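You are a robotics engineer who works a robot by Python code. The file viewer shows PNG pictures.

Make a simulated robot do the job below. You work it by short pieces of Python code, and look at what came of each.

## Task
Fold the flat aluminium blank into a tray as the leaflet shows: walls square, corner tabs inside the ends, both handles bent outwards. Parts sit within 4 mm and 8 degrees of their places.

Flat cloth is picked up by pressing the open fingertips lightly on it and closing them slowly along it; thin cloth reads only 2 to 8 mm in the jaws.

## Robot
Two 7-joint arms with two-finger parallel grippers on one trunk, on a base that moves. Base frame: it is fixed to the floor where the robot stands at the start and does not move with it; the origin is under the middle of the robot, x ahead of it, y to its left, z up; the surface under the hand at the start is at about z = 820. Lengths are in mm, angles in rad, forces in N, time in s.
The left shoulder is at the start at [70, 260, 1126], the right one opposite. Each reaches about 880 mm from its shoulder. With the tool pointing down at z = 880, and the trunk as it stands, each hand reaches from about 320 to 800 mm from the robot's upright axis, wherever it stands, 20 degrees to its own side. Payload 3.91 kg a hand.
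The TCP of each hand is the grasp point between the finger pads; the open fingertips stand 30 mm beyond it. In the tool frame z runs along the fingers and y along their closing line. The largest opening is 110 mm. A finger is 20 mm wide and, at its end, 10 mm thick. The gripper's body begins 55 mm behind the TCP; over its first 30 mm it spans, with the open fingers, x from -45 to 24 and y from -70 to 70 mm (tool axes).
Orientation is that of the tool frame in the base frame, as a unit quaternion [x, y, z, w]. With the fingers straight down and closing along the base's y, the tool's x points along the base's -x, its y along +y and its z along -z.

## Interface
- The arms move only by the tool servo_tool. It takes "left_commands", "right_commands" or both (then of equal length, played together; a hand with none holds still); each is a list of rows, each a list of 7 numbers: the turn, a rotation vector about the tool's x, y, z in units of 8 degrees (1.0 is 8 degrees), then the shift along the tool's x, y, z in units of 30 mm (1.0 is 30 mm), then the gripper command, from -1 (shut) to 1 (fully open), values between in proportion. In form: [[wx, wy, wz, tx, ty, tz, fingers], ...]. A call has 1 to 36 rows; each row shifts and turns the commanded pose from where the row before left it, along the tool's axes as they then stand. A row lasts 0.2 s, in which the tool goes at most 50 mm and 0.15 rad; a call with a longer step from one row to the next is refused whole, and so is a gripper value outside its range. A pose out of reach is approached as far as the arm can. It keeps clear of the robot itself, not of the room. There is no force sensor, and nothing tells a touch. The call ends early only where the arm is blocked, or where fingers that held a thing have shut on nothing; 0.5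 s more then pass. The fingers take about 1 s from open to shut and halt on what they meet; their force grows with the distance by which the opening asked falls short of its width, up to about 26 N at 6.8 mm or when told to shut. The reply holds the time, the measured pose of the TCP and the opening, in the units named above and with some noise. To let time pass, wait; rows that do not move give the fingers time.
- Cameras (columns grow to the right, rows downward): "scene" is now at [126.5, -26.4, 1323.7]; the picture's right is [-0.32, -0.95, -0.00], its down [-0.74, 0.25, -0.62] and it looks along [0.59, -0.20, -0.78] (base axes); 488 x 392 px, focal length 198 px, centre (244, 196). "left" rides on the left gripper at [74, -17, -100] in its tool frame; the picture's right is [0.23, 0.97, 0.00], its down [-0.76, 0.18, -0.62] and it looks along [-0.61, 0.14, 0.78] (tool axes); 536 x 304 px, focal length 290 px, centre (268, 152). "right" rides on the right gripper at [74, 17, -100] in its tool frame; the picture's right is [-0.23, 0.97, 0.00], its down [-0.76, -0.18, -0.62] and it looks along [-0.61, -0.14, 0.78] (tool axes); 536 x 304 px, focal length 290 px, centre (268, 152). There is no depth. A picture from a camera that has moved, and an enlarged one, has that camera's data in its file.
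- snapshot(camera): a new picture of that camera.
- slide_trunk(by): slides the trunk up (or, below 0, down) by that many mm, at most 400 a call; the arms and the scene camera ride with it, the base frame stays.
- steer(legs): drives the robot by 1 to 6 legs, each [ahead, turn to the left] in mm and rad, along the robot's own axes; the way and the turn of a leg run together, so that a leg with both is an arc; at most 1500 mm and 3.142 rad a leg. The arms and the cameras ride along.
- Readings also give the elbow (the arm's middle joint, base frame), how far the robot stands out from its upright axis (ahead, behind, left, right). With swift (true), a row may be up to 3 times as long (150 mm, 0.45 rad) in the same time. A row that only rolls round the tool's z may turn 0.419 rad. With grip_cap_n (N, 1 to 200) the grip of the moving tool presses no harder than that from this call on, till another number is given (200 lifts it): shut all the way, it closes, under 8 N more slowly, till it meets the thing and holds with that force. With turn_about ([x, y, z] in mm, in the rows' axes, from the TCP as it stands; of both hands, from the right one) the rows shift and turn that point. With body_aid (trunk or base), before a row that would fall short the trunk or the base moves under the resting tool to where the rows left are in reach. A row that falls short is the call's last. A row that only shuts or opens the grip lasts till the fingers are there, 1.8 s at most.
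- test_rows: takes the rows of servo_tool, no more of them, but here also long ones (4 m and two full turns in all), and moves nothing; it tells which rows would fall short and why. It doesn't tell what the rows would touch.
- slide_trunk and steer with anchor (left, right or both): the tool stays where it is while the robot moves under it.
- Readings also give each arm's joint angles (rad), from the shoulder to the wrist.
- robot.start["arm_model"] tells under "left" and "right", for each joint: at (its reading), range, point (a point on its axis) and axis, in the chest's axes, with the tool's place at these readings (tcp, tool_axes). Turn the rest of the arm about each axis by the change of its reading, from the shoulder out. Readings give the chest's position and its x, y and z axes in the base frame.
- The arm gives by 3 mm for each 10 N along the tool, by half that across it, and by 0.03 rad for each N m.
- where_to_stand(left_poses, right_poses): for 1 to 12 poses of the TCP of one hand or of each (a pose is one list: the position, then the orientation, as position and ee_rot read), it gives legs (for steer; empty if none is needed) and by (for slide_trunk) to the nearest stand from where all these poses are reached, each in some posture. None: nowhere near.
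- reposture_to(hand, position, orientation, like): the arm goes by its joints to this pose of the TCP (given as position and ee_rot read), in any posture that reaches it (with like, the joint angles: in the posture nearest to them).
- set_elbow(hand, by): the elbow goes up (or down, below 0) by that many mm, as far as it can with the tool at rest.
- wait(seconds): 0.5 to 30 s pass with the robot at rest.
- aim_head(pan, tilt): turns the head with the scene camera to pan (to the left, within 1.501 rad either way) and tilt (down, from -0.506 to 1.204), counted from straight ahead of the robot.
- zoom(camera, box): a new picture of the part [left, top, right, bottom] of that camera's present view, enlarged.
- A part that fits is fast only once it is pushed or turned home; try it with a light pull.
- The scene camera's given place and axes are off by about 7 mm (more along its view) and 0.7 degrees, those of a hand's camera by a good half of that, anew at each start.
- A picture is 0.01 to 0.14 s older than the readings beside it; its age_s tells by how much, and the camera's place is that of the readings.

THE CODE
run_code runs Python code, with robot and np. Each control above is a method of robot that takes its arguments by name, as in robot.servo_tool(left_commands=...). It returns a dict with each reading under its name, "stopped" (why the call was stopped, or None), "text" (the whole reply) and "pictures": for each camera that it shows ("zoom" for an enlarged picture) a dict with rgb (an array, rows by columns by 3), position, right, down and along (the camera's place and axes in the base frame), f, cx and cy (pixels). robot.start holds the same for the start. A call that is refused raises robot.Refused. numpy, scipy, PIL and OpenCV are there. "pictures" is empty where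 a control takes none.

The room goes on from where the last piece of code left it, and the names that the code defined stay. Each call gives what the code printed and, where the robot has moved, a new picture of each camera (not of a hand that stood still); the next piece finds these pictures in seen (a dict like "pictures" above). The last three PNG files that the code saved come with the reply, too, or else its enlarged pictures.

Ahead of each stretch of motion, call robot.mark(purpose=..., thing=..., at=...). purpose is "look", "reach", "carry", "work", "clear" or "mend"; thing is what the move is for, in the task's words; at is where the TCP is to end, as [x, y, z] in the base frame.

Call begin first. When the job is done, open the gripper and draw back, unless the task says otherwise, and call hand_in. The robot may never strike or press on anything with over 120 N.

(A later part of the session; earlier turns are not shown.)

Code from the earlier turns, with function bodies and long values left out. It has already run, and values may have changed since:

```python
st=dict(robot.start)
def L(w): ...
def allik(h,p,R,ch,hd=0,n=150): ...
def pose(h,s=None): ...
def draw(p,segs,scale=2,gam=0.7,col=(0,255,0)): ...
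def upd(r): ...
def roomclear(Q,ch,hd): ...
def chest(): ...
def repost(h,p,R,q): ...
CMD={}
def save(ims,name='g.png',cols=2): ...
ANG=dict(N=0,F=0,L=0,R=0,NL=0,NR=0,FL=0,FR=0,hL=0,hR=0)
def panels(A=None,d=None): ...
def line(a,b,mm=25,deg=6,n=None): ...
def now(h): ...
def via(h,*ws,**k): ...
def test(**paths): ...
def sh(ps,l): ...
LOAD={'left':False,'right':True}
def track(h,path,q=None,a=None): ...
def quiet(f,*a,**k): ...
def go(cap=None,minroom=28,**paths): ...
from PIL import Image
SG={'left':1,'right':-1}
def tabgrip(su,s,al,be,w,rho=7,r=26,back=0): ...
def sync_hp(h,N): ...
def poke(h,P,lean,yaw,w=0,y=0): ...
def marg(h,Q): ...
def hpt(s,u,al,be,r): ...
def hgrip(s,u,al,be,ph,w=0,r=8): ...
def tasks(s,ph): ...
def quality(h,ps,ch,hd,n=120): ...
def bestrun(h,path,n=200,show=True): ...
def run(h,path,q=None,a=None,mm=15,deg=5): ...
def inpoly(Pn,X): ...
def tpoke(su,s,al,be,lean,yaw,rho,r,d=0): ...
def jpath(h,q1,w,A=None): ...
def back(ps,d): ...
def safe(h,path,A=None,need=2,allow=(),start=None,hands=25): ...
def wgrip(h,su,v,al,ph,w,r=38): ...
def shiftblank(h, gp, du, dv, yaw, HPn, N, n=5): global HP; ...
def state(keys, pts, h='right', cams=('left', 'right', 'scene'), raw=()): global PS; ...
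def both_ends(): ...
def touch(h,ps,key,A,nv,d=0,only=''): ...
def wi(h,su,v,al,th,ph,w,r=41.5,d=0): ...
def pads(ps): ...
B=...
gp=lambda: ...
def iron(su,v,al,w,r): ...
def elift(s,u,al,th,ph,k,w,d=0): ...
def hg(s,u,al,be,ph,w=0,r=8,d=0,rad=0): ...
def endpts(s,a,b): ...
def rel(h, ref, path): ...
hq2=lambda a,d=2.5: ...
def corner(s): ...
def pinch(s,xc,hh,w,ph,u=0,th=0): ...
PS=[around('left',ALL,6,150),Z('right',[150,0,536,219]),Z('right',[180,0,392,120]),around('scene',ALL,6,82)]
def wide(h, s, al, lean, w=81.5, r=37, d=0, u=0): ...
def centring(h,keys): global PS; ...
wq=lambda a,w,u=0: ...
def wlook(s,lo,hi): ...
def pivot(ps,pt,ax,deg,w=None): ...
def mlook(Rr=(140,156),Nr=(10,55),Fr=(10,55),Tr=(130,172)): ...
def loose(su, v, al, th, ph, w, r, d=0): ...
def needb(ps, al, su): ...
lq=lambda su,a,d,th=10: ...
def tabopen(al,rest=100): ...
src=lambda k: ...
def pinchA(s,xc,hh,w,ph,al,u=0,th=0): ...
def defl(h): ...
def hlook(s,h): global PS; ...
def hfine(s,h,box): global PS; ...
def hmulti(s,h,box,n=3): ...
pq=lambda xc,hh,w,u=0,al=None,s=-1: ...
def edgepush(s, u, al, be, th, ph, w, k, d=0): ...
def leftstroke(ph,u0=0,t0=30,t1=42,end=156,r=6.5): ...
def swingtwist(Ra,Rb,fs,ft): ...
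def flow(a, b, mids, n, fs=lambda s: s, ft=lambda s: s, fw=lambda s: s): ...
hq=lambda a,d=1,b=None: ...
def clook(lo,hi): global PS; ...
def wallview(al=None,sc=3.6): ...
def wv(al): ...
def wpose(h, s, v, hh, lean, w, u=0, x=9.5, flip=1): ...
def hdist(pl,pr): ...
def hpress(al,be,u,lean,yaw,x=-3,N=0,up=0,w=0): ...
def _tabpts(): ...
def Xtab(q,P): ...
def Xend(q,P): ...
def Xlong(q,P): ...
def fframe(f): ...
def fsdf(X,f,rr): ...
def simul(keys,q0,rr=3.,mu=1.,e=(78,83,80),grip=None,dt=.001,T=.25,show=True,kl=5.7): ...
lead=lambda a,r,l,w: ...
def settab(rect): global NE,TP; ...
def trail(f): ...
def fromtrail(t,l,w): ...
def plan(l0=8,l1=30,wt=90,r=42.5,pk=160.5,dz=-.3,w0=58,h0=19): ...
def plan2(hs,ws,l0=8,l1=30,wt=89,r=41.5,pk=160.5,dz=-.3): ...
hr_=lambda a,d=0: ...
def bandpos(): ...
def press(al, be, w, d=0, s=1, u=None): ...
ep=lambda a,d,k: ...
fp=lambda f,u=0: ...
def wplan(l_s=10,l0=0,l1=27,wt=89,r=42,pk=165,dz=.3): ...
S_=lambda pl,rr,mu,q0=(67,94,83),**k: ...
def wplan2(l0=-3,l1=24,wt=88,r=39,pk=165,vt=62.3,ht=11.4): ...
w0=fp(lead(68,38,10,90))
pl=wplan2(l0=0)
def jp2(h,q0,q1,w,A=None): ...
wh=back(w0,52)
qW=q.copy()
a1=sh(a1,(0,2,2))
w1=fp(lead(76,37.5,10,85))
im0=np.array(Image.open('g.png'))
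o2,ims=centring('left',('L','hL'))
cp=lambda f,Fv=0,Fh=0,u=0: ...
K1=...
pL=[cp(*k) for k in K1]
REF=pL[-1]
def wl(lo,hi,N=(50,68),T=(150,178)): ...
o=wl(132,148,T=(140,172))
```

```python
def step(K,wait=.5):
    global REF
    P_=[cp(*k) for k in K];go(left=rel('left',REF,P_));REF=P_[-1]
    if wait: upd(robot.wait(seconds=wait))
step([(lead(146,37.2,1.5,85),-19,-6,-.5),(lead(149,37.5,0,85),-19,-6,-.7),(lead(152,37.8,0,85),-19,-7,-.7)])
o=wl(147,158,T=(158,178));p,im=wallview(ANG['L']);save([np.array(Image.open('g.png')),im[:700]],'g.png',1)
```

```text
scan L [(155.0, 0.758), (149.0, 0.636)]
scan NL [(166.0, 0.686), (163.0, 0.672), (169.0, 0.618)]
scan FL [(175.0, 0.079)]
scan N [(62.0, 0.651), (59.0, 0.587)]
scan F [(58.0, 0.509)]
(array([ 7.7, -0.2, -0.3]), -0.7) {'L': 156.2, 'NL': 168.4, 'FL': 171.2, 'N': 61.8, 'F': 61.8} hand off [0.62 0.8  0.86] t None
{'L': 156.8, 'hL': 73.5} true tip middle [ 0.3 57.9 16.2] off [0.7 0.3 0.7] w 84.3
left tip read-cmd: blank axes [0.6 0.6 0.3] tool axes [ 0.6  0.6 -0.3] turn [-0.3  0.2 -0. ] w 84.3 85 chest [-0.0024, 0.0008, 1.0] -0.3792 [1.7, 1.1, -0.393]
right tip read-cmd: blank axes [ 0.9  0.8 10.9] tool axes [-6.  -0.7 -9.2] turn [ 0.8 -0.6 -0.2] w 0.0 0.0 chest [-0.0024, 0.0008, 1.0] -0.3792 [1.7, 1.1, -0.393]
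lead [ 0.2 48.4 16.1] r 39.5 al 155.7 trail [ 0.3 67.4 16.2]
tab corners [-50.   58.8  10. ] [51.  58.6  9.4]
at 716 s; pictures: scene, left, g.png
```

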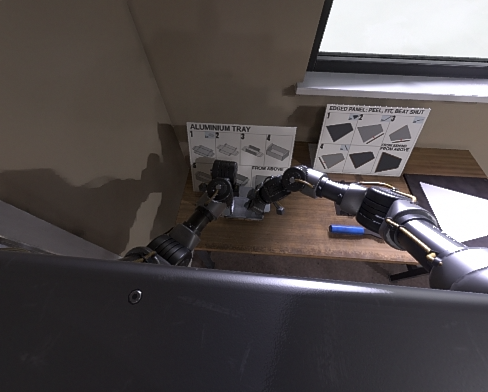

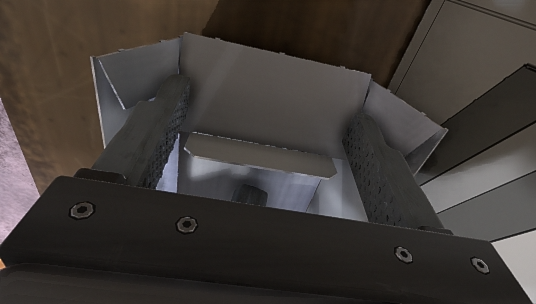

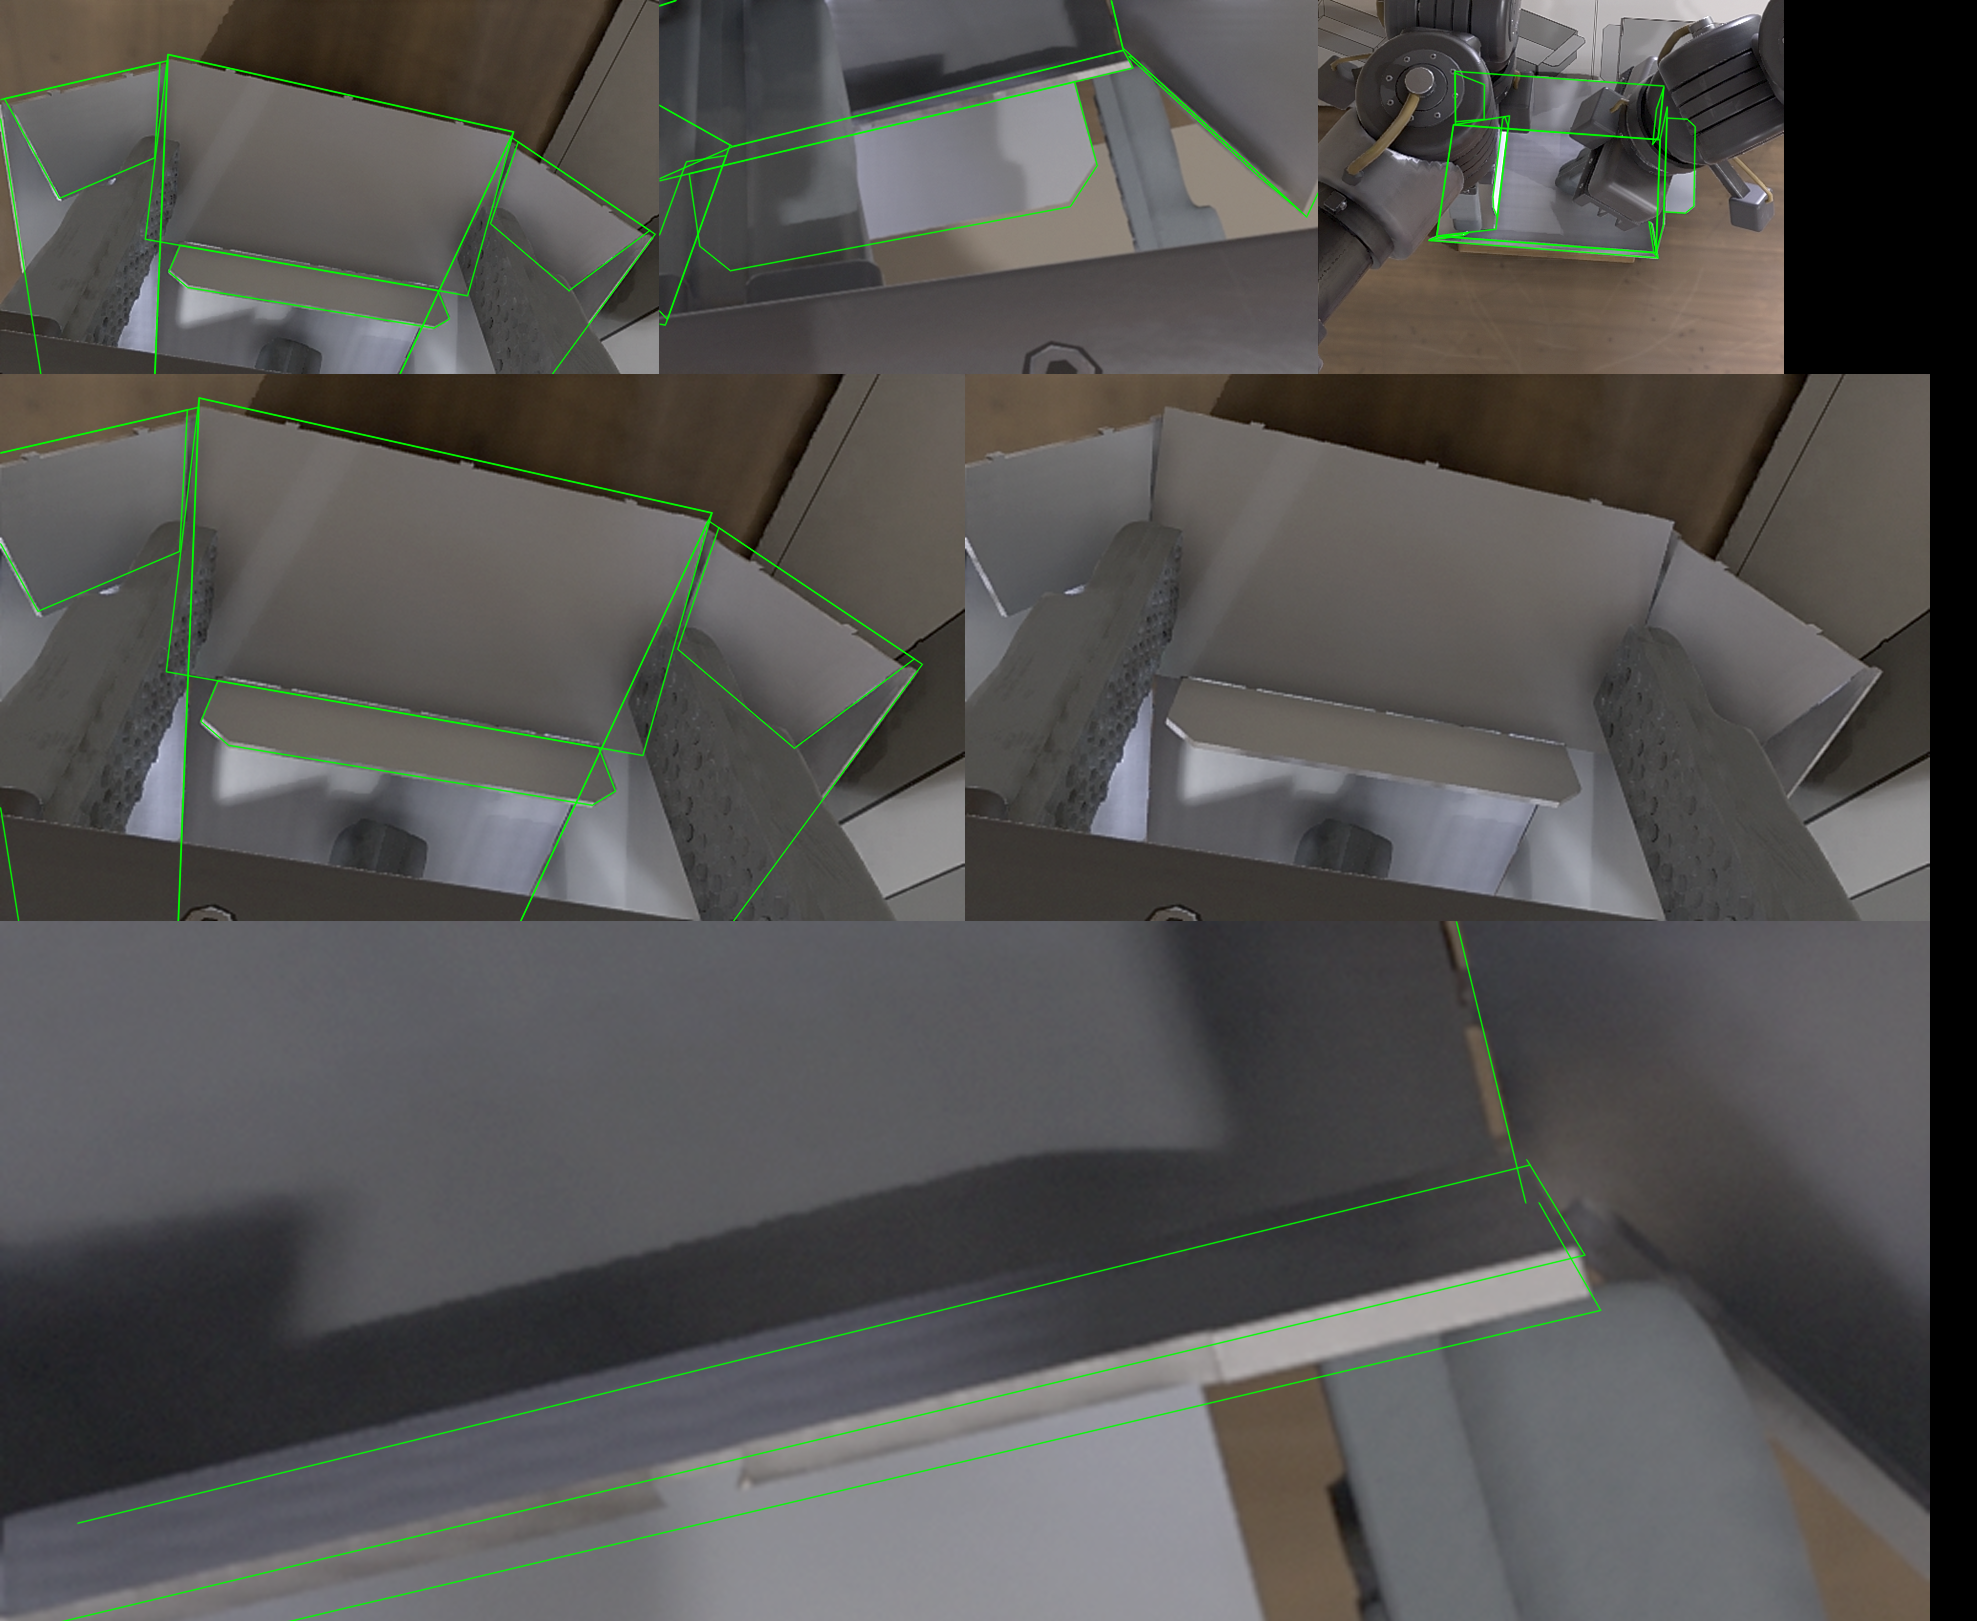

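```python
step([((47.7,15.0,0,88),0,0,-.7),((47.4,13.6,0,88),0,0,-.7),((47.0,12.2,0,88),0,0,-.7)])
def wl2(lo,hi):
    o=wl(lo,hi,T=(160,178),N=(48,66));p,im=wallview(ANG['L']);save([np.array(Image.open('g.png')),im[:600]],'g.png',1);return o
o=wl2(157,166)
```

```text
scan L [(161.0, 0.676), (158.0, 0.641), (164.0, 0.612)]
scan NL [(168.0, 0.547), (164.0, 0.536), (172.0, 0.48)]
scan FL [(170.0, 0.093)]
scan N [(60.0, 0.599)]
scan F [(55.0, 0.486)]
(array([ 7.8,  0.6, -0.3]), -0.7) {'L': 160.7, 'NL': 170.9, 'FL': 172.8, 'N': 59.3, 'F': 58.7} hand off [1.05 1.14 1.91] t None
{'L': 159.9, 'hL': 77.8} true tip middle [ 0.5 57.1 14.1] off [1.2 1.4 1.9] w 87.2
left tip read-cmd: blank axes [0.9 1.4 1.2] tool axes [ 1.4  0.9 -1.2] turn [-0.1 -0.1 -0.1] w 87.2 88 chest [-0.0026, 0.0009, 1.0] -0.3792 [1.7, 1.1, -0.393]
right tip read-cmd: blank axes [ 0.9  0.8 10.9] tool axes [-6.  -0.7 -9.2] turn [ 0.8 -0.6 -0.2] w 0.0 0.0 chest [-0.0026, 0.0009, 1.0] -0.3792 [1.7, 1.1, -0.393]
lead [ 0.5 47.6 14.1] r 39.4 al 158.9 trail [ 0.5 66.6 14.1]
tab corners [-51.3  58.6   9.4] [52.1 58.5  9. ]
at 717 s; pictures: scene, g.png
```

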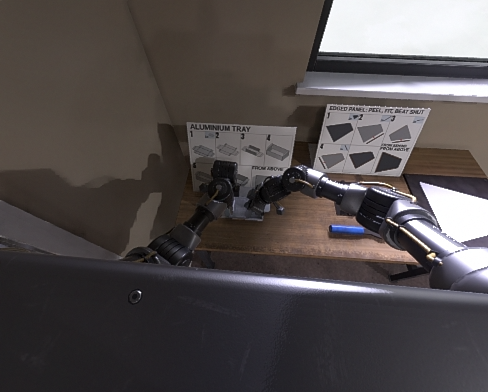

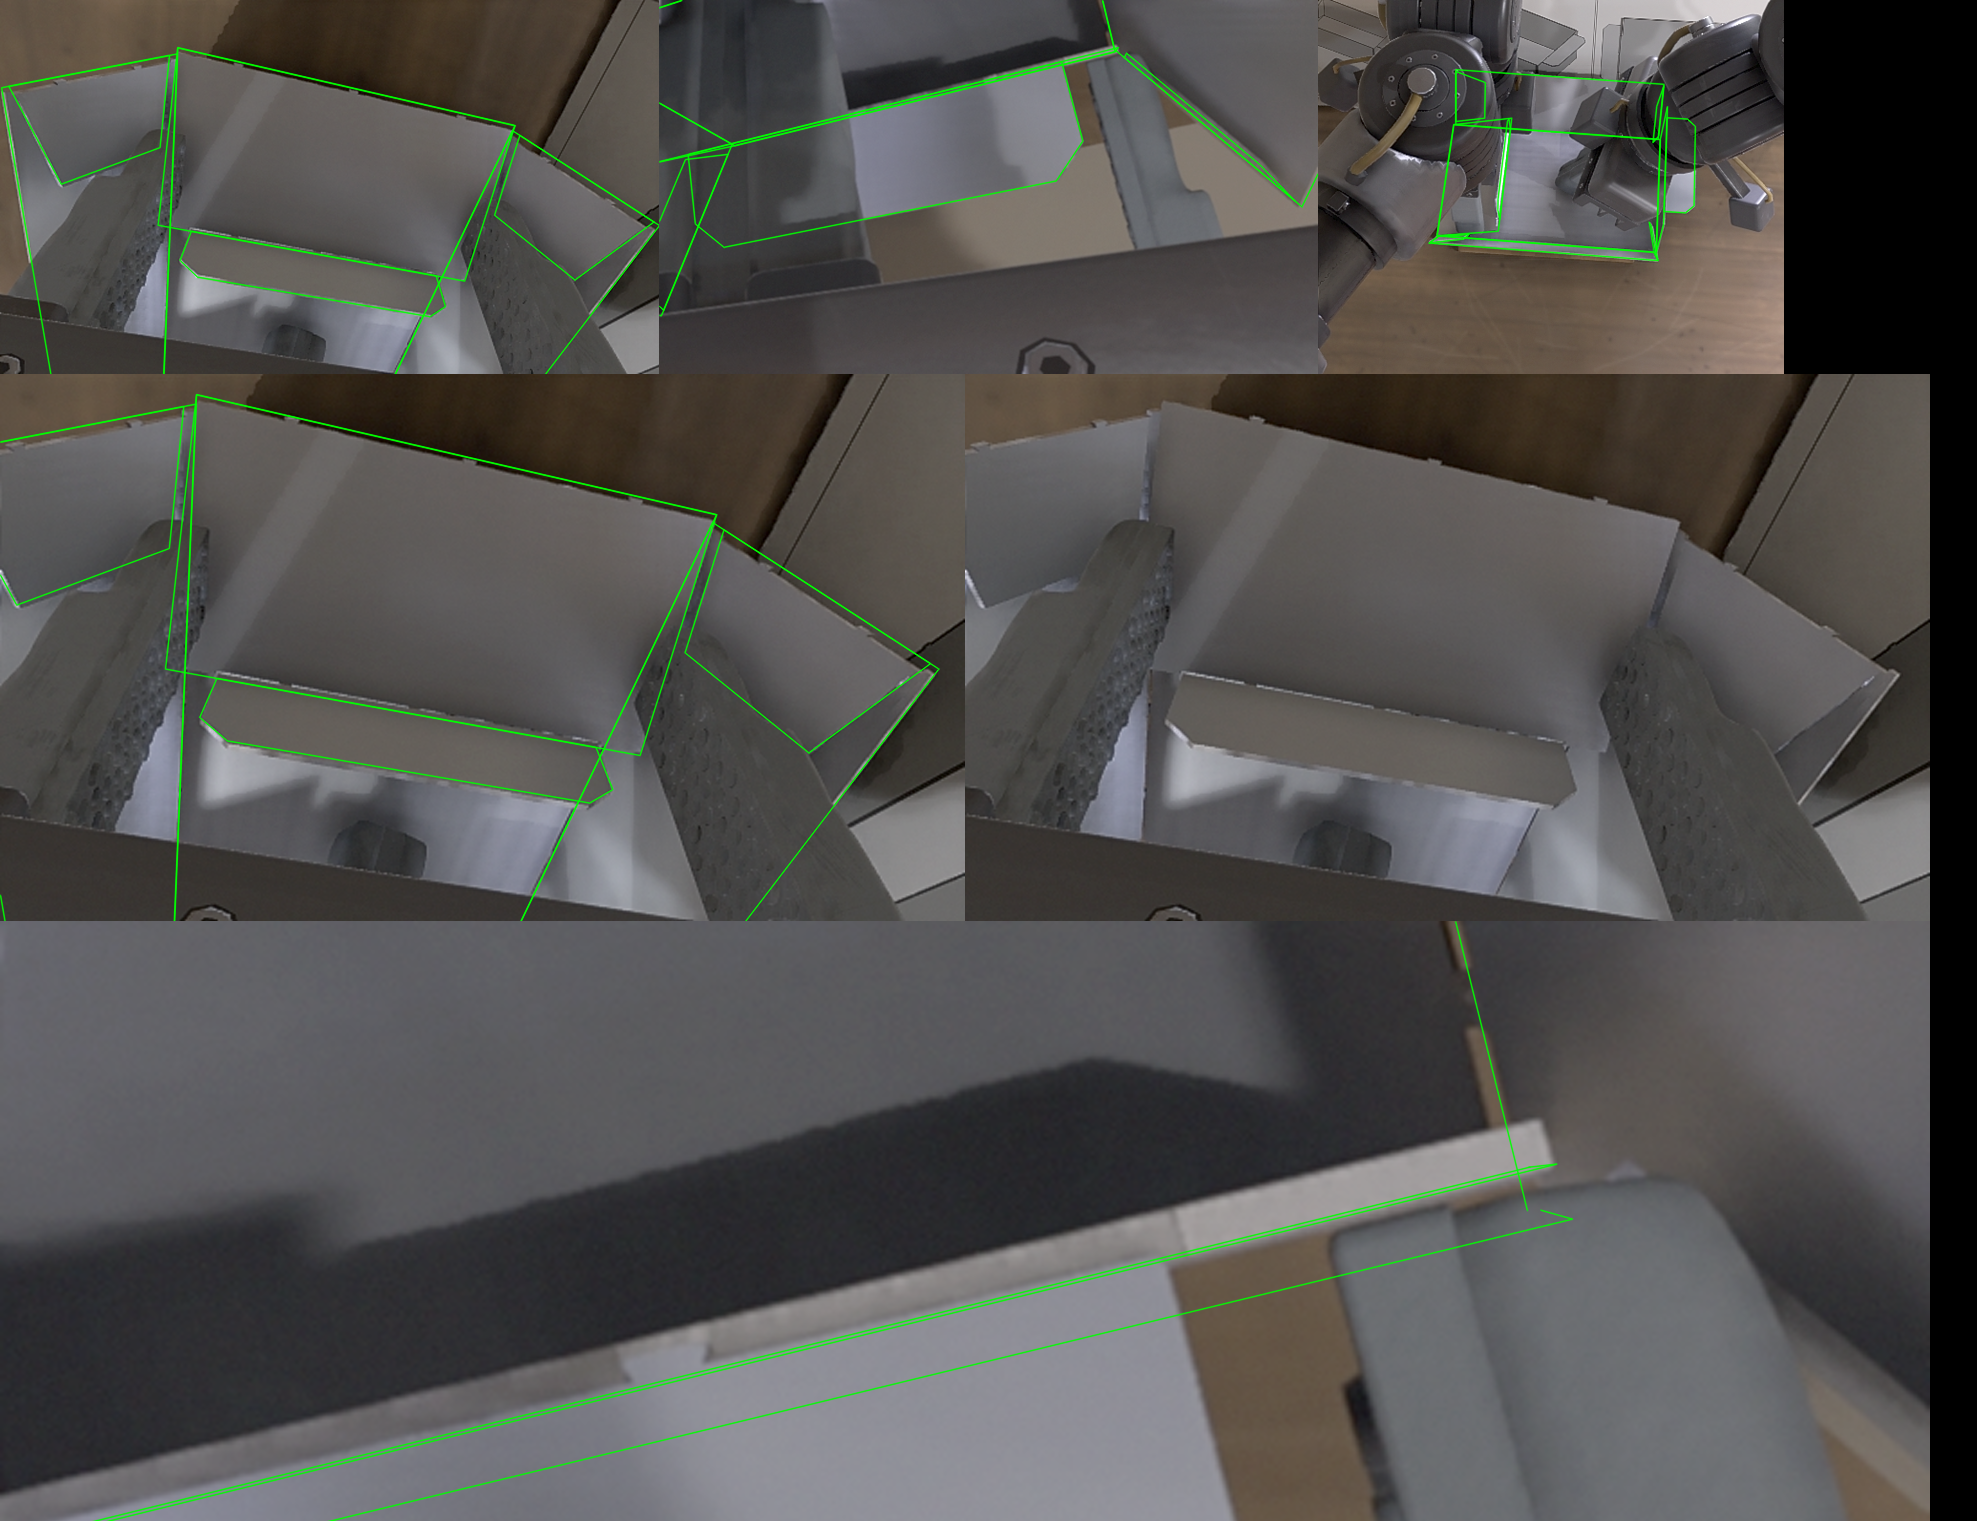

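```python
step([((46.7,10.6,0,88),0,0,-.7),((46.3,9.0,0,88),0,0,-.7)],wait=1)
o=wl2(161,168)
```

```text
scan L [(162.0, 0.531)]
scan NL [(168.0, 0.652), (171.0, 0.611), (165.0, 0.575)]
scan FL [(177.0, 0.209)]
scan N [(57.0, 0.624), (59.0, 0.591), (64.0, 0.305)]
scan F [(53.0, 0.618), (65.0, 0.205)]
(array([ 8. , -0.6, -0.3]), -0.8) {'L': 163.2, 'NL': 171.7, 'FL': 175.1, 'N': 58.6, 'F': 55.9} hand off [ 1.28 -0.26  3.65] t None
{'L': 162.5, 'hL': 74.2} true tip middle [ 0.2 56.7 12.8] off [ 1.2 -0.3  3.8] w 87.3
left tip read-cmd: blank axes [ 1.2 -0.4  3.4] tool axes [-0.4  1.2 -3.4] turn [-0.3 -0.2 -0. ] w 87.3 88 chest [-0.0029, 0.0008, 1.0] -0.3791 [1.7, 1.1, -0.393]
right tip read-cmd: blank axes [ 1.   0.8 10.9] tool axes [-6.  -0.8 -9.2] turn [ 0.9 -0.6 -0.3] w 0.0 0.0 chest [-0.0029, 0.0008, 1.0] -0.3791 [1.7, 1.1, -0.393]
lead [ 0.2 47.2 12.9] r 39.3 al 160.7 trail [ 0.2 66.2 12.8]
tab corners [-51.8  58.6   9.2] [53.4 58.4  8.3]
at 719 s; pictures: scene, g.png
```

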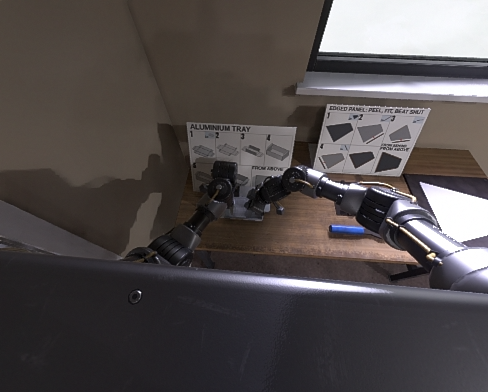

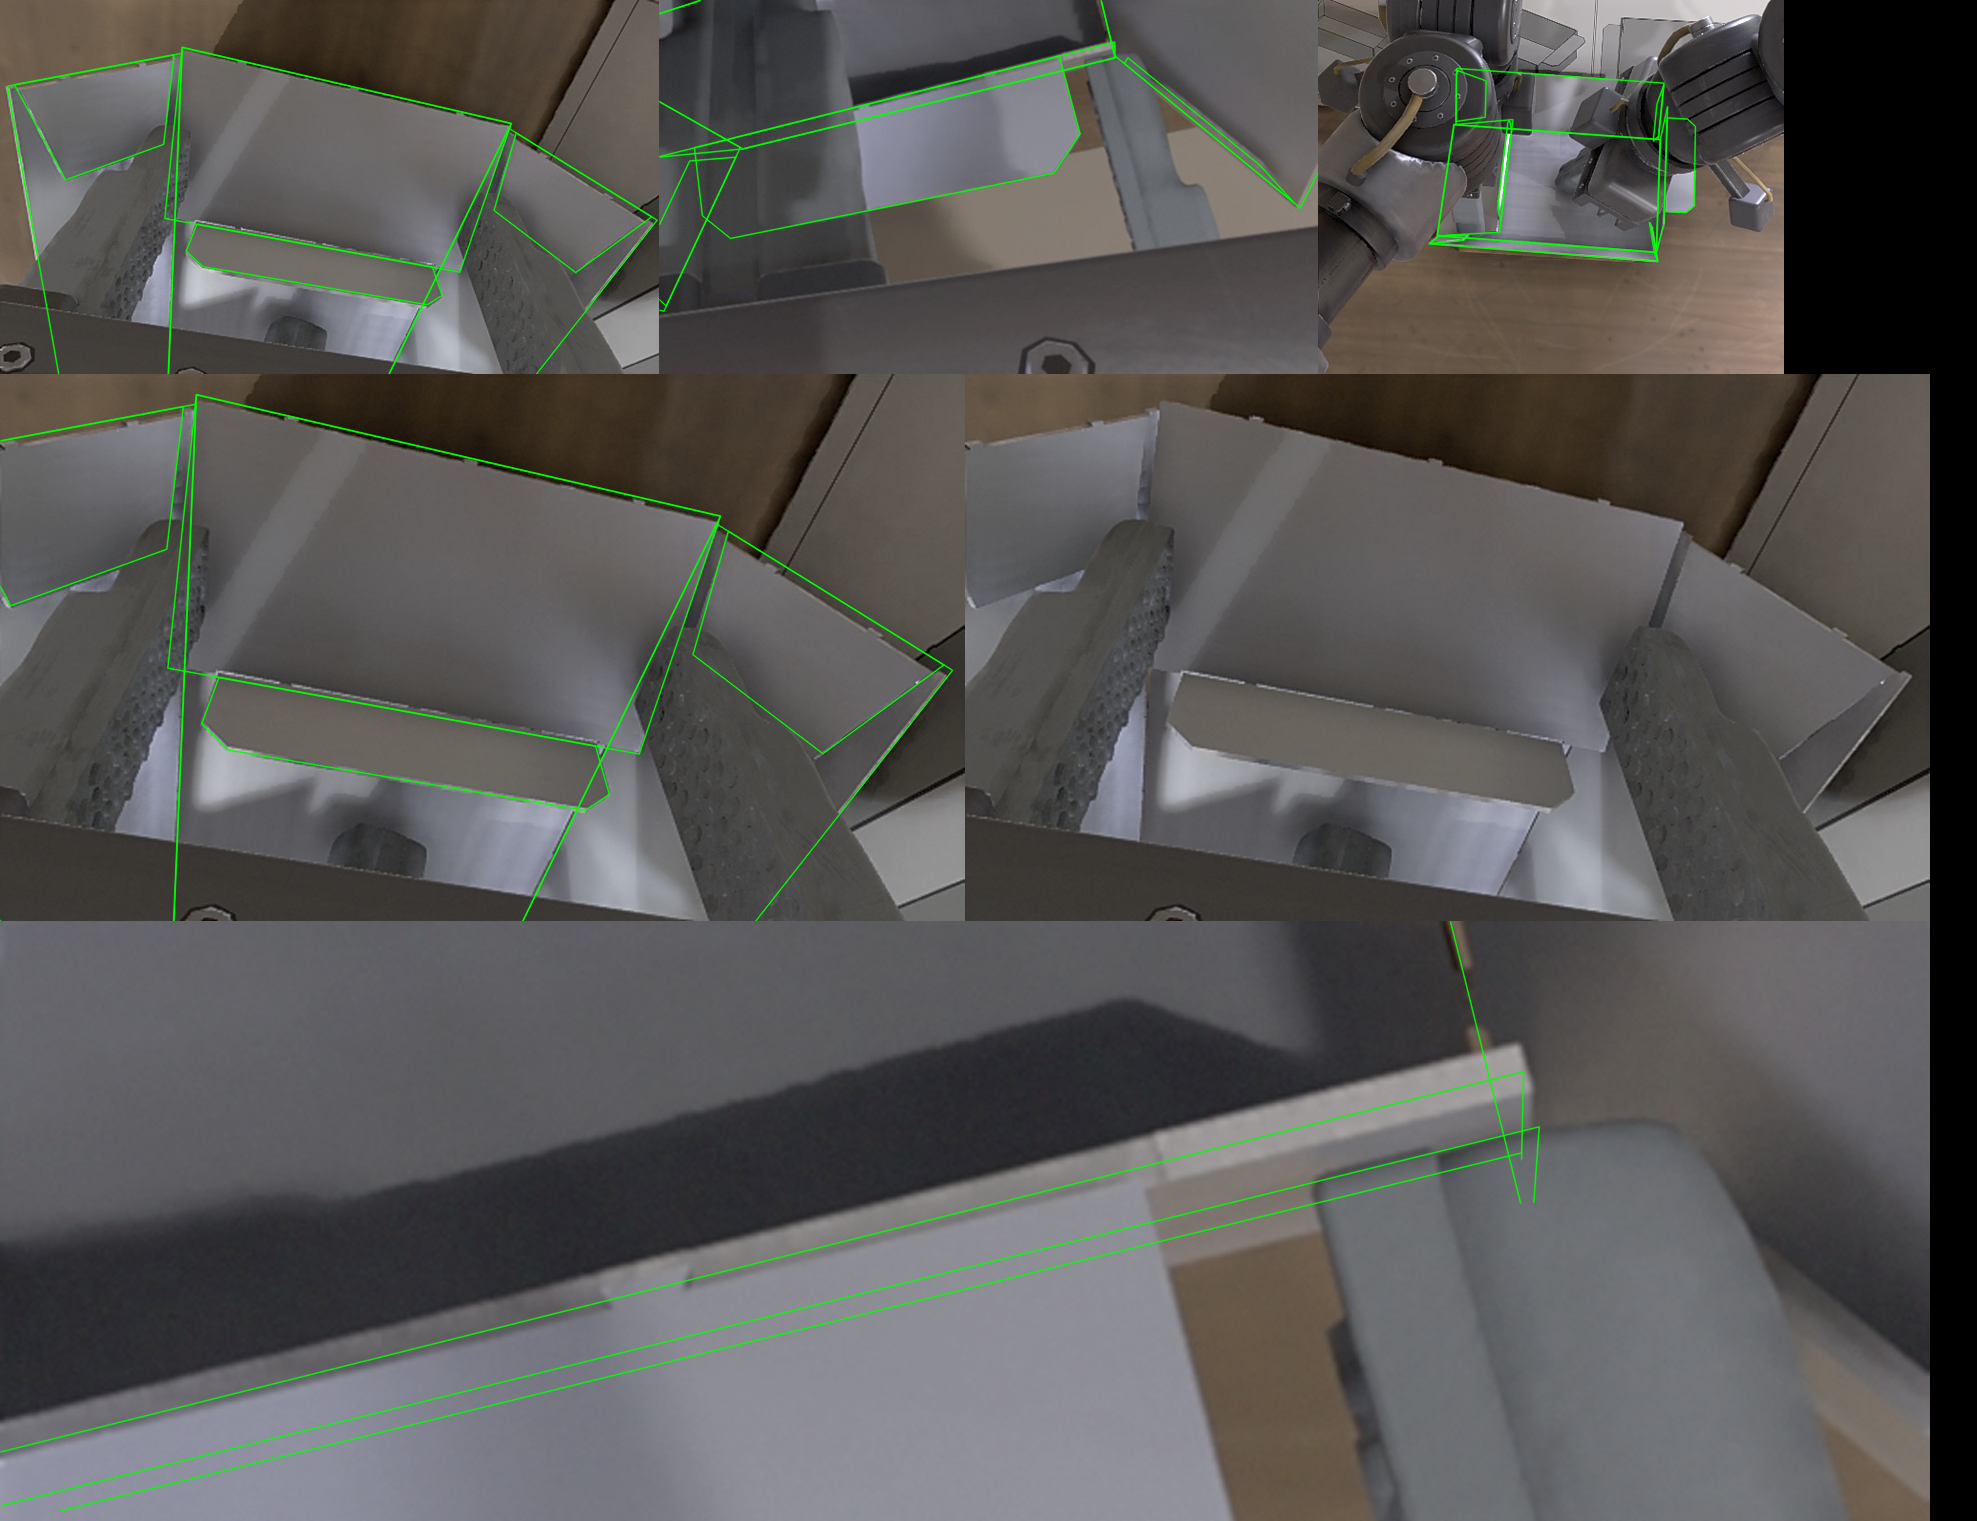

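```python
step([((46.3,8.0,0,88),0,0,-1.2),((46.2,7.0,0,88),0,0,-1.6)],wait=2)
o=wl2(161,168)
```

```text
scan L [(166.0, 0.691), (163.0, 0.616)]
scan NL [(174.0, 0.628), (177.0, 0.594), (171.0, 0.591)]
scan FL []
scan N [(56.0, 0.686)]
scan F [(51.0, 0.64), (64.0, 0.176)]
(array([ 8. ,  0.3, -0.3]), -0.7) {'L': 165.2, 'NL': 171.7, 'FL': 174.8, 'N': 56.0, 'F': 54.3} hand off [1.62 1.42 4.29] t None
{'L': 165.5, 'hL': 77.6} true tip middle [ 0.  56.3 11.4] off [1.6 1.5 4.4] w 86.9
left tip read-cmd: blank axes [1.7 1.3 4.9] tool axes [ 1.3  1.7 -4.9] turn [-0.4 -0.  -0.1] w 86.9 88 chest [-0.0028, 0.001, 1.0] -0.3791 [1.7, 1.1, -0.393]
right tip read-cmd: blank axes [ 0.9  0.7 10.9] tool axes [-5.9 -0.7 -9.2] turn [ 1.1 -0.6 -0.3] w 0.0 0.0 chest [-0.0028, 0.001, 1.0] -0.3791 [1.7, 1.1, -0.393]
lead [ 0.  46.8 11.4] r 39.2 al 163.0 trail [ 0.  65.8 11.4]
tab corners [-52.2  58.6   9.1] [53.6 58.4  8.3]
at 722 s; pictures: scene, g.png
```

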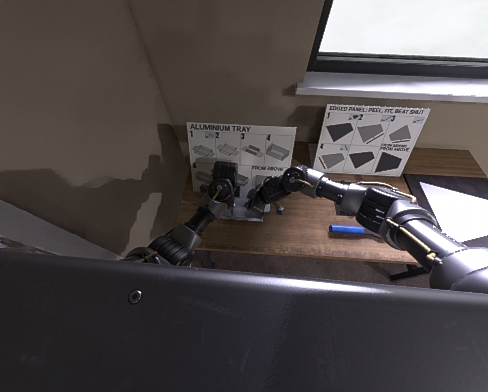

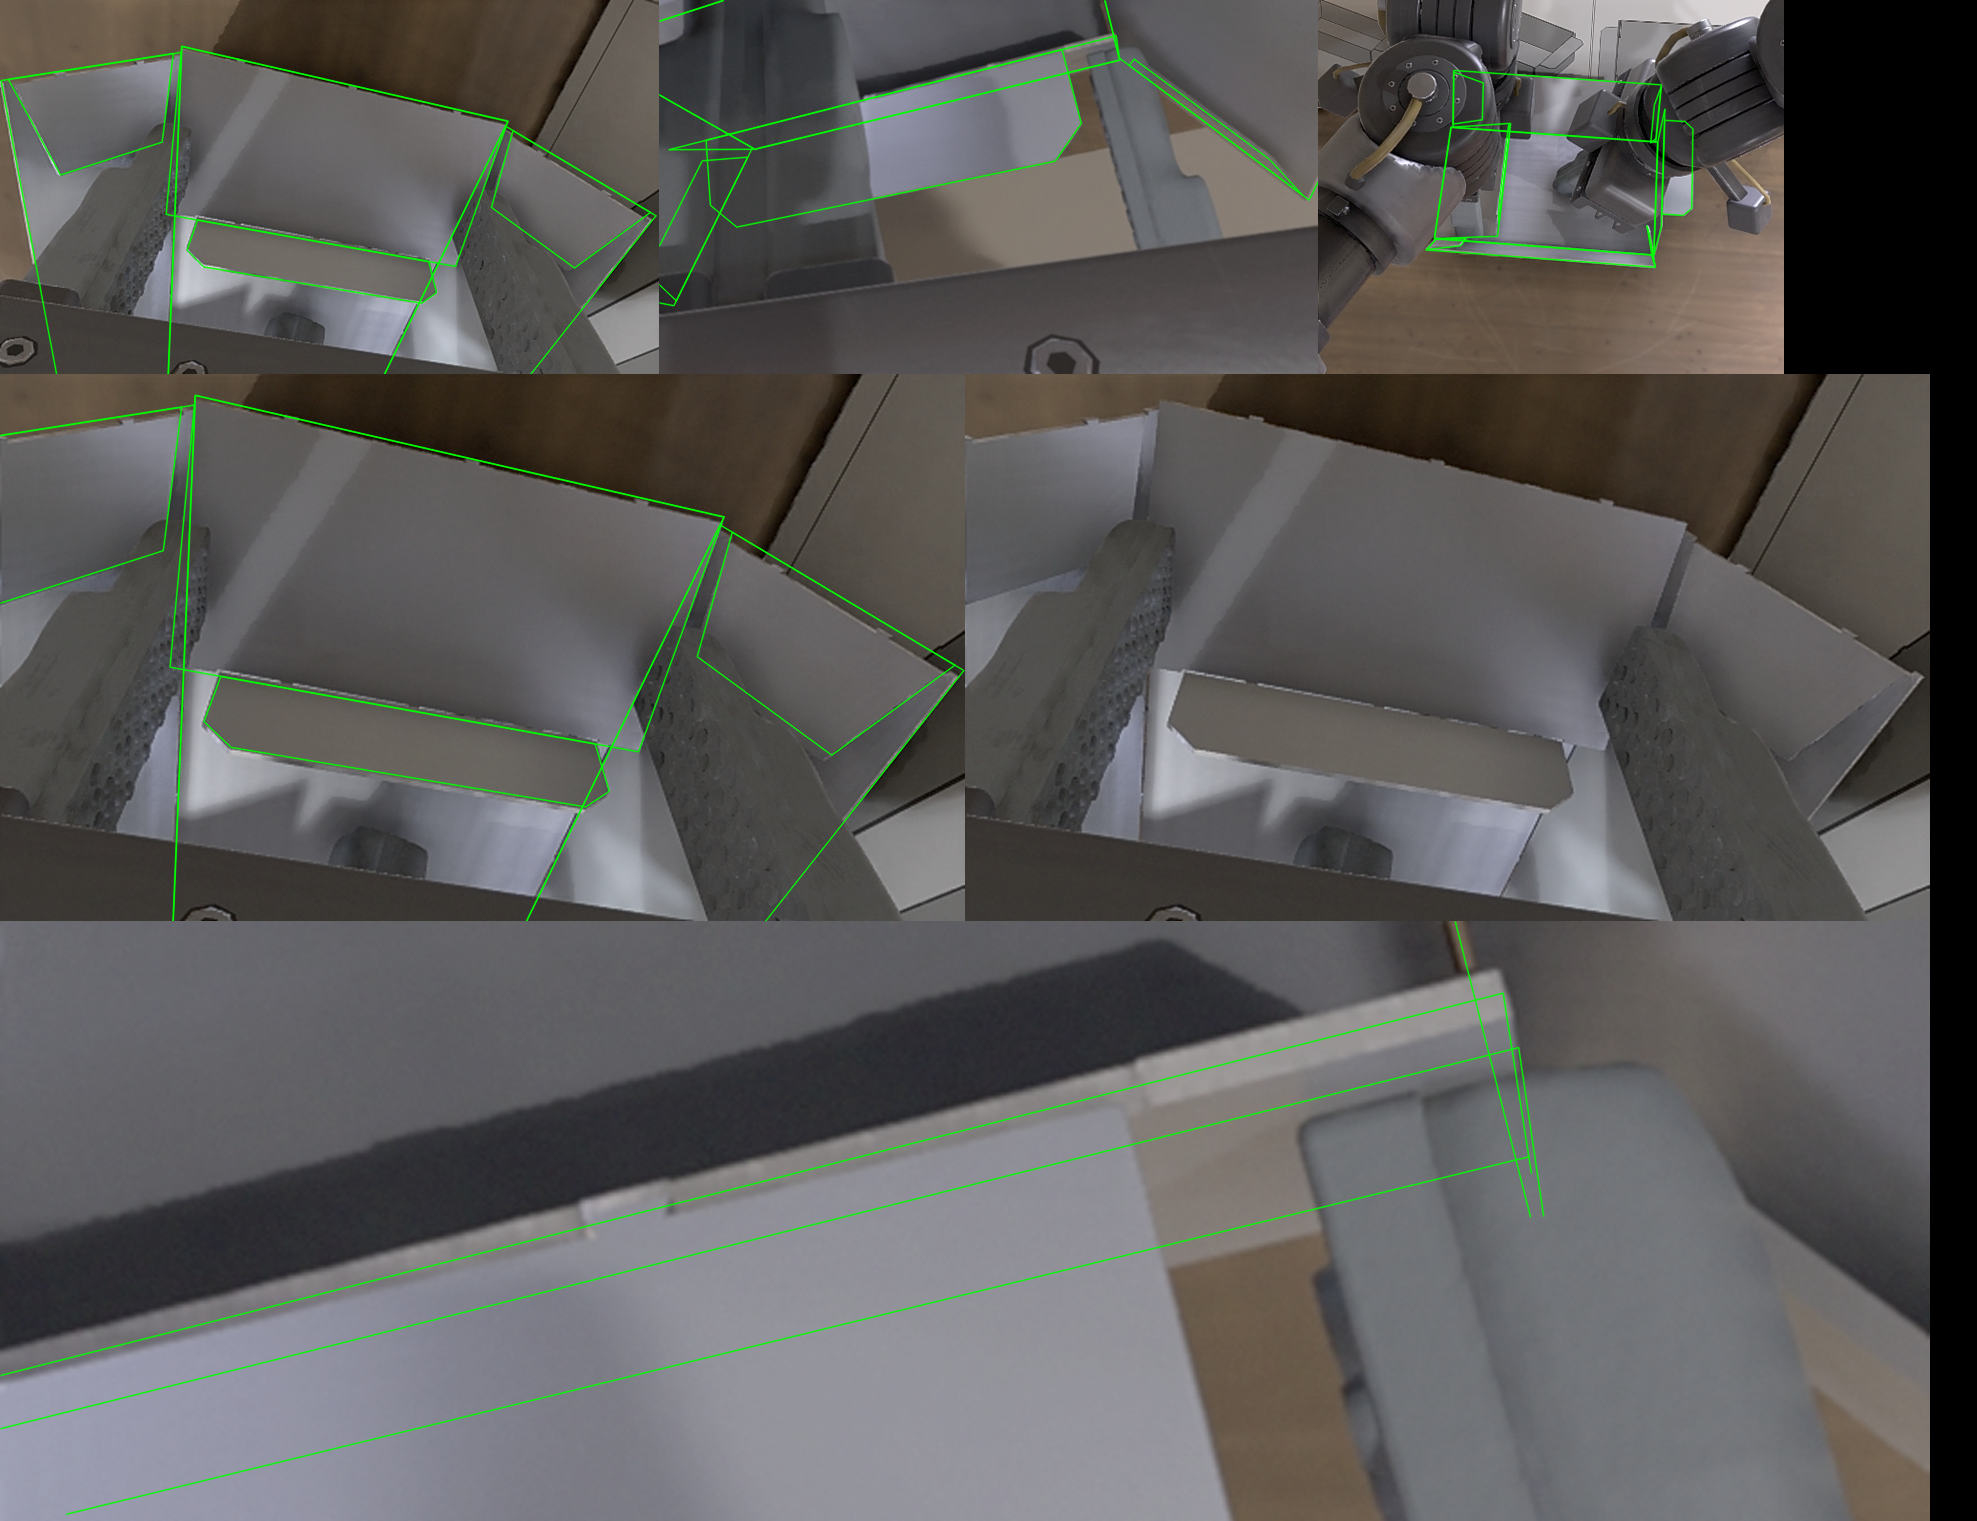

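```python
step([(fromtrail((64.6,9.3),4,88),0,0,-1.4),(fromtrail((64,10.3),9,88),0,0,-1.2),(fromtrail((63.2,10.8),14,88),0,0,-1.1)],wait=.5)
o=wl2(153,164)
```

```text
Traceback (most recent call last):
  File "code294", line 1, in <module>
    step([(fromtrail((64.6,9.3),4,88),0,0,-1.4),(fromtrail((64,10.3),9,88),0,0,-1.2),(fromtrail((63.2,10.8),14,88),0,0,-1.1)],wait=.5)
    ~~~~^^^^^^^^^^^^^^^^^^^^^^^^^^^^^^^^^^^^^^^^^^^^^^^^^^^^^^^^^^^^^^^^^^^^^^^^^^^^^^^^^^^^^^^^^^^^^^^^^^^^^^^^^^^^^^^^^^^^^^^^^^^^^^
  File "code290", line 3, in step
    P_=[cp(*k) for k in K];go(left=rel('left',REF,P_));REF=P_[-1]
                           ~~^^^^^^^^^^^^^^^^^^^^^^^^^
  File "code51", line 11, in go
    return _go(cap,**paths)
  File "code44", line 6, in go
    if t!='every row is in reach': raise RuntimeError('not moved: '+t)
                                   ^^^^^^^^^^^^^^^^^^^^^^^^^^^^^^^^^^^
RuntimeError: not moved: left hand would fall short: row 3 (row 3: the arm would meet the robot's body; short by 1.0 mm and 0.07 rad; another posture of the arm reaches the last pose; with body_aid the robot looks for a place from which the rows are in reach)
at 722 s; pictures: scene
```

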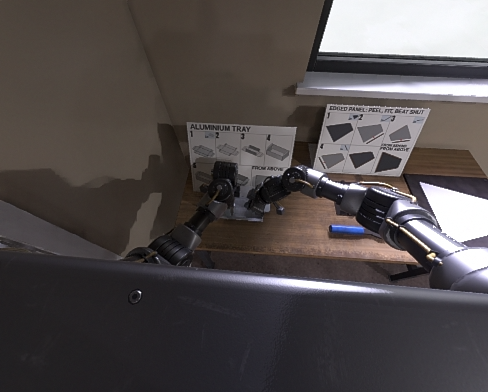

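```python
print(st['left_joint angles'],[k for k in st if 'elbow' in k],[st[k] for k in st if 'elbow' in k])
KP=[(fromtrail((64.6,9.3),4,88),0,0,-1.4),(fromtrail((64,10.3),9,88),0,0,-1.2),(fromtrail((63.2,10.8),14,88),0,0,-1.1),(fromtrail((62.6,11.2),19,88),0,0,-1.0),(fromtrail((62,11.5),24,88),0,0,-1.0)]
PP=rel('left',REF,[cp(*k) for k in KP]);Q=quiet(track,'left',PP);print(Q.round(2))
for ps in (now('left'),PP[2],PP[4]):
    ch,hd=chest();Q,mg,el=allik('left',ps[0],ps[1],ch,hd,800);ok=(Q[:,0]<1.2)&(Q[:,5]<-1.0)&(np.abs(Q[:,2])<1.5);Q,el,mg=Q[ok],el[ok],mg[ok];o_=np.argsort(Q[:,4]);rc=roomclear(Q,ch,hd)
    for i in o_[np.linspace(0,len(o_)-1,8).astype(int)]: print('  ',Q[i].round(2),round(mg[i],2),el[i].round(),rc[i].round())
    print()
fine=via('left',*PP,deg=1.5);test(left=fine)
```

```text
[0.33, -0.105, -0.483, 1.363, 0.438, -1.714, -1.508] ['left_elbow', 'right_elbow'] [[279.0, 106.7, 1068.1], [209.1, -426.0, 1170.5]]
[[ 0.3  -0.14 -0.38  1.39  0.42 -1.7  -1.58]
 [ 0.28 -0.18 -0.25  1.41  0.39 -1.69 -1.67]
 [ 0.26 -0.24 -0.11  1.43  0.36 -1.69 -1.76]
 [ 0.26 -0.3   0.03  1.43  0.34 -1.69 -1.85]
 [ 0.27 -0.35  0.17  1.43  0.31 -1.7  -1.95]]
   [ 0.47 -0.15 -0.06  1.11 -1.4  -1.68 -0.05] 0.07 [-236.  164.  245.] 120.0
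   [ 0.39 -0.16 -0.08  1.23 -1.06 -1.71 -0.37] 0.24 [-261.  160.  231.] 120.0
   [ 0.32 -0.14 -0.21  1.35 -0.51 -1.71 -0.82] 0.26 [-285.  164.  219.] 120.0
   [ 0.31 -0.11 -0.4   1.37  0.16 -1.71 -1.31] 0.29 [-290.  170.  216.] 118.0
   [ 0.34 -0.11 -0.52  1.33  0.6  -1.71 -1.64] 0.29 [-280.  168.  220.] 120.0
   [ 0.45 -0.18 -0.62  1.14  1.34 -1.69 -2.27] 0.13 [-250.  140.  242.] 120.0
   [ 0.45 -0.19 -0.61  1.11  1.39 -1.69 -2.33] 0.08 [-247.  136.  244.] 120.0
   [ 0.46 -0.2  -0.59  1.09  1.44 -1.67 -2.39] 0.03 [-245.  132.  247.] 120.0

   [ 0.41 -0.24  0.32  1.2  -1.41 -1.68 -0.35] 0.06 [-257.  142.  237.] 120.0
   [ 0.37 -0.27  0.31  1.27 -1.22 -1.69 -0.55] 0.14 [-271.  134.  233.] 120.0
   [ 0.35 -0.27  0.28  1.31 -1.08 -1.69 -0.67] 0.13 [-279.  130.  229.] 120.0
   [ 0.26 -0.27  0.08  1.43 -0.32 -1.68 -1.27] 0.13 [-309.  127.  218.] 120.0
   [ 0.27 -0.23 -0.15  1.41  0.54 -1.69 -1.89] 0.17 [-303.  132.  219.] 120.0
   [ 0.38 -0.24 -0.26  1.25  1.27 -1.69 -2.5 ] 0.16 [-268.  124.  237.] 120.0
   [ 0.41 -0.26 -0.25  1.2   1.4  -1.68 -2.63] 0.06 [-259.  120.  243.] 120.0
   [ 0.42 -0.26 -0.25  1.19  1.43 -1.67 -2.67] 0.03 [-257.  118.  244.] 120.0

   [ 0.44 -0.32  0.63  1.19 -1.43 -1.7  -0.58] 0.03 [-255.  121.  244.] 120.0
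   [ 0.43 -0.33  0.63  1.2  -1.41 -1.7  -0.6 ] 0.06 [-257.  120.  244.] 120.0
   [ 0.27 -0.37  0.3   1.44 -0.12 -1.7  -1.64] 0.03 [-308.   95.  229.] 120.0
   [ 0.27 -0.35  0.19  1.44  0.25 -1.7  -1.91] 0.05 [-307.   99.  228.] 120.0
   [ 0.3  -0.33  0.07  1.39  0.7  -1.7  -2.24] 0.07 [-295.  104.  231.] 120.0
   [ 0.36 -0.31  0.01  1.3   1.1  -1.71 -2.56] 0.09 [-276.  108.  238.] 120.0
   [ 0.43 -0.31  0.    1.2   1.41 -1.7  -2.85] 0.06 [-255.  107.  250.] 120.0
   [ 0.44 -0.32  0.01  1.19  1.44 -1.7  -2.87] 0.03 [-252.  107.  251.] 120.0

19 rows: every row is in reach
at 722 s; pictures: scene
```

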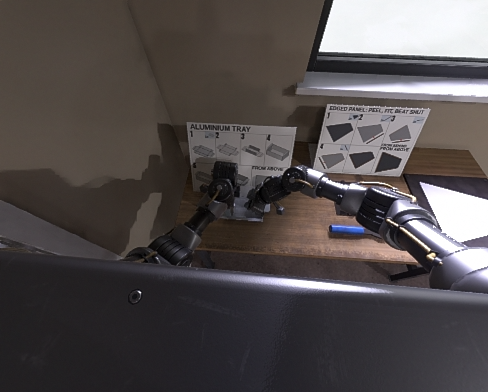

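```python
KB=[(fromtrail((62,12.5),24,81.5),0,0,-.8),(lead(148,42,21,81.5),0,0,-.7),(lead(142,41.5,18,81.5),0,0,-.7),(lead(135,41,15,81.5),0,0,-.7),(lead(127,40.5,12,81.5),0,0,-.7),(lead(118,40,10,81.5),0,0,-.7),(lead(109,39,10,81.5),0,0,-.7),(lead(100,38,10,81.5),0,0,-.7),(lead(92,38,10,81.5),0,0,-.7),(lead(84,38,10,81.5),0,0,-.7),(lead(76,38,10,81.5),0,0,-.7)]
PB=rel('left',REF,[cp(*k) for k in KB])
for dg in (1.3,1.5,2,2.6):
    test(left=via('left',*PP,deg=dg)+PB)
```

```text
31 rows: left hand would fall short: row 22, 23, 24, 25, 26, 27, 28, 29, 30 (row 22: the arm would meet the robot's body; short by 4.0 mm and 0.052 rad; another posture of the arm reaches the last pose; with body_aid the robot looks for a place from which the rows are in reach)
30 rows: left hand would fall short: row 21, 22, 23, 24, 25, 26, 27, 28, 29 (row 21: the arm would meet the robot's body; short by 4.0 mm and 0.052 rad; another posture of the arm reaches the last pose; with body_aid the robot looks for a place from which the rows are in reach)
26 rows: left hand would fall short: row 17, 18, 19, 20, 21, 22, 23, 24, 25 (row 17: the arm would meet the robot's body; short by 4.0 mm and 0.052 rad; another posture of the arm reaches the last pose; with body_aid the robot looks for a place from which the rows are in reach)
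21 rows: left hand would fall short: row 12, 13, 14, 15, 16, 17, 18, 19, 20 (row 12: the arm would meet the robot's body; short by 4.0 mm and 0.052 rad; another posture of the arm reaches the last pose; with body_aid the robot looks for a place from which the rows are in reach)
at 722 s; pictures: scene
```

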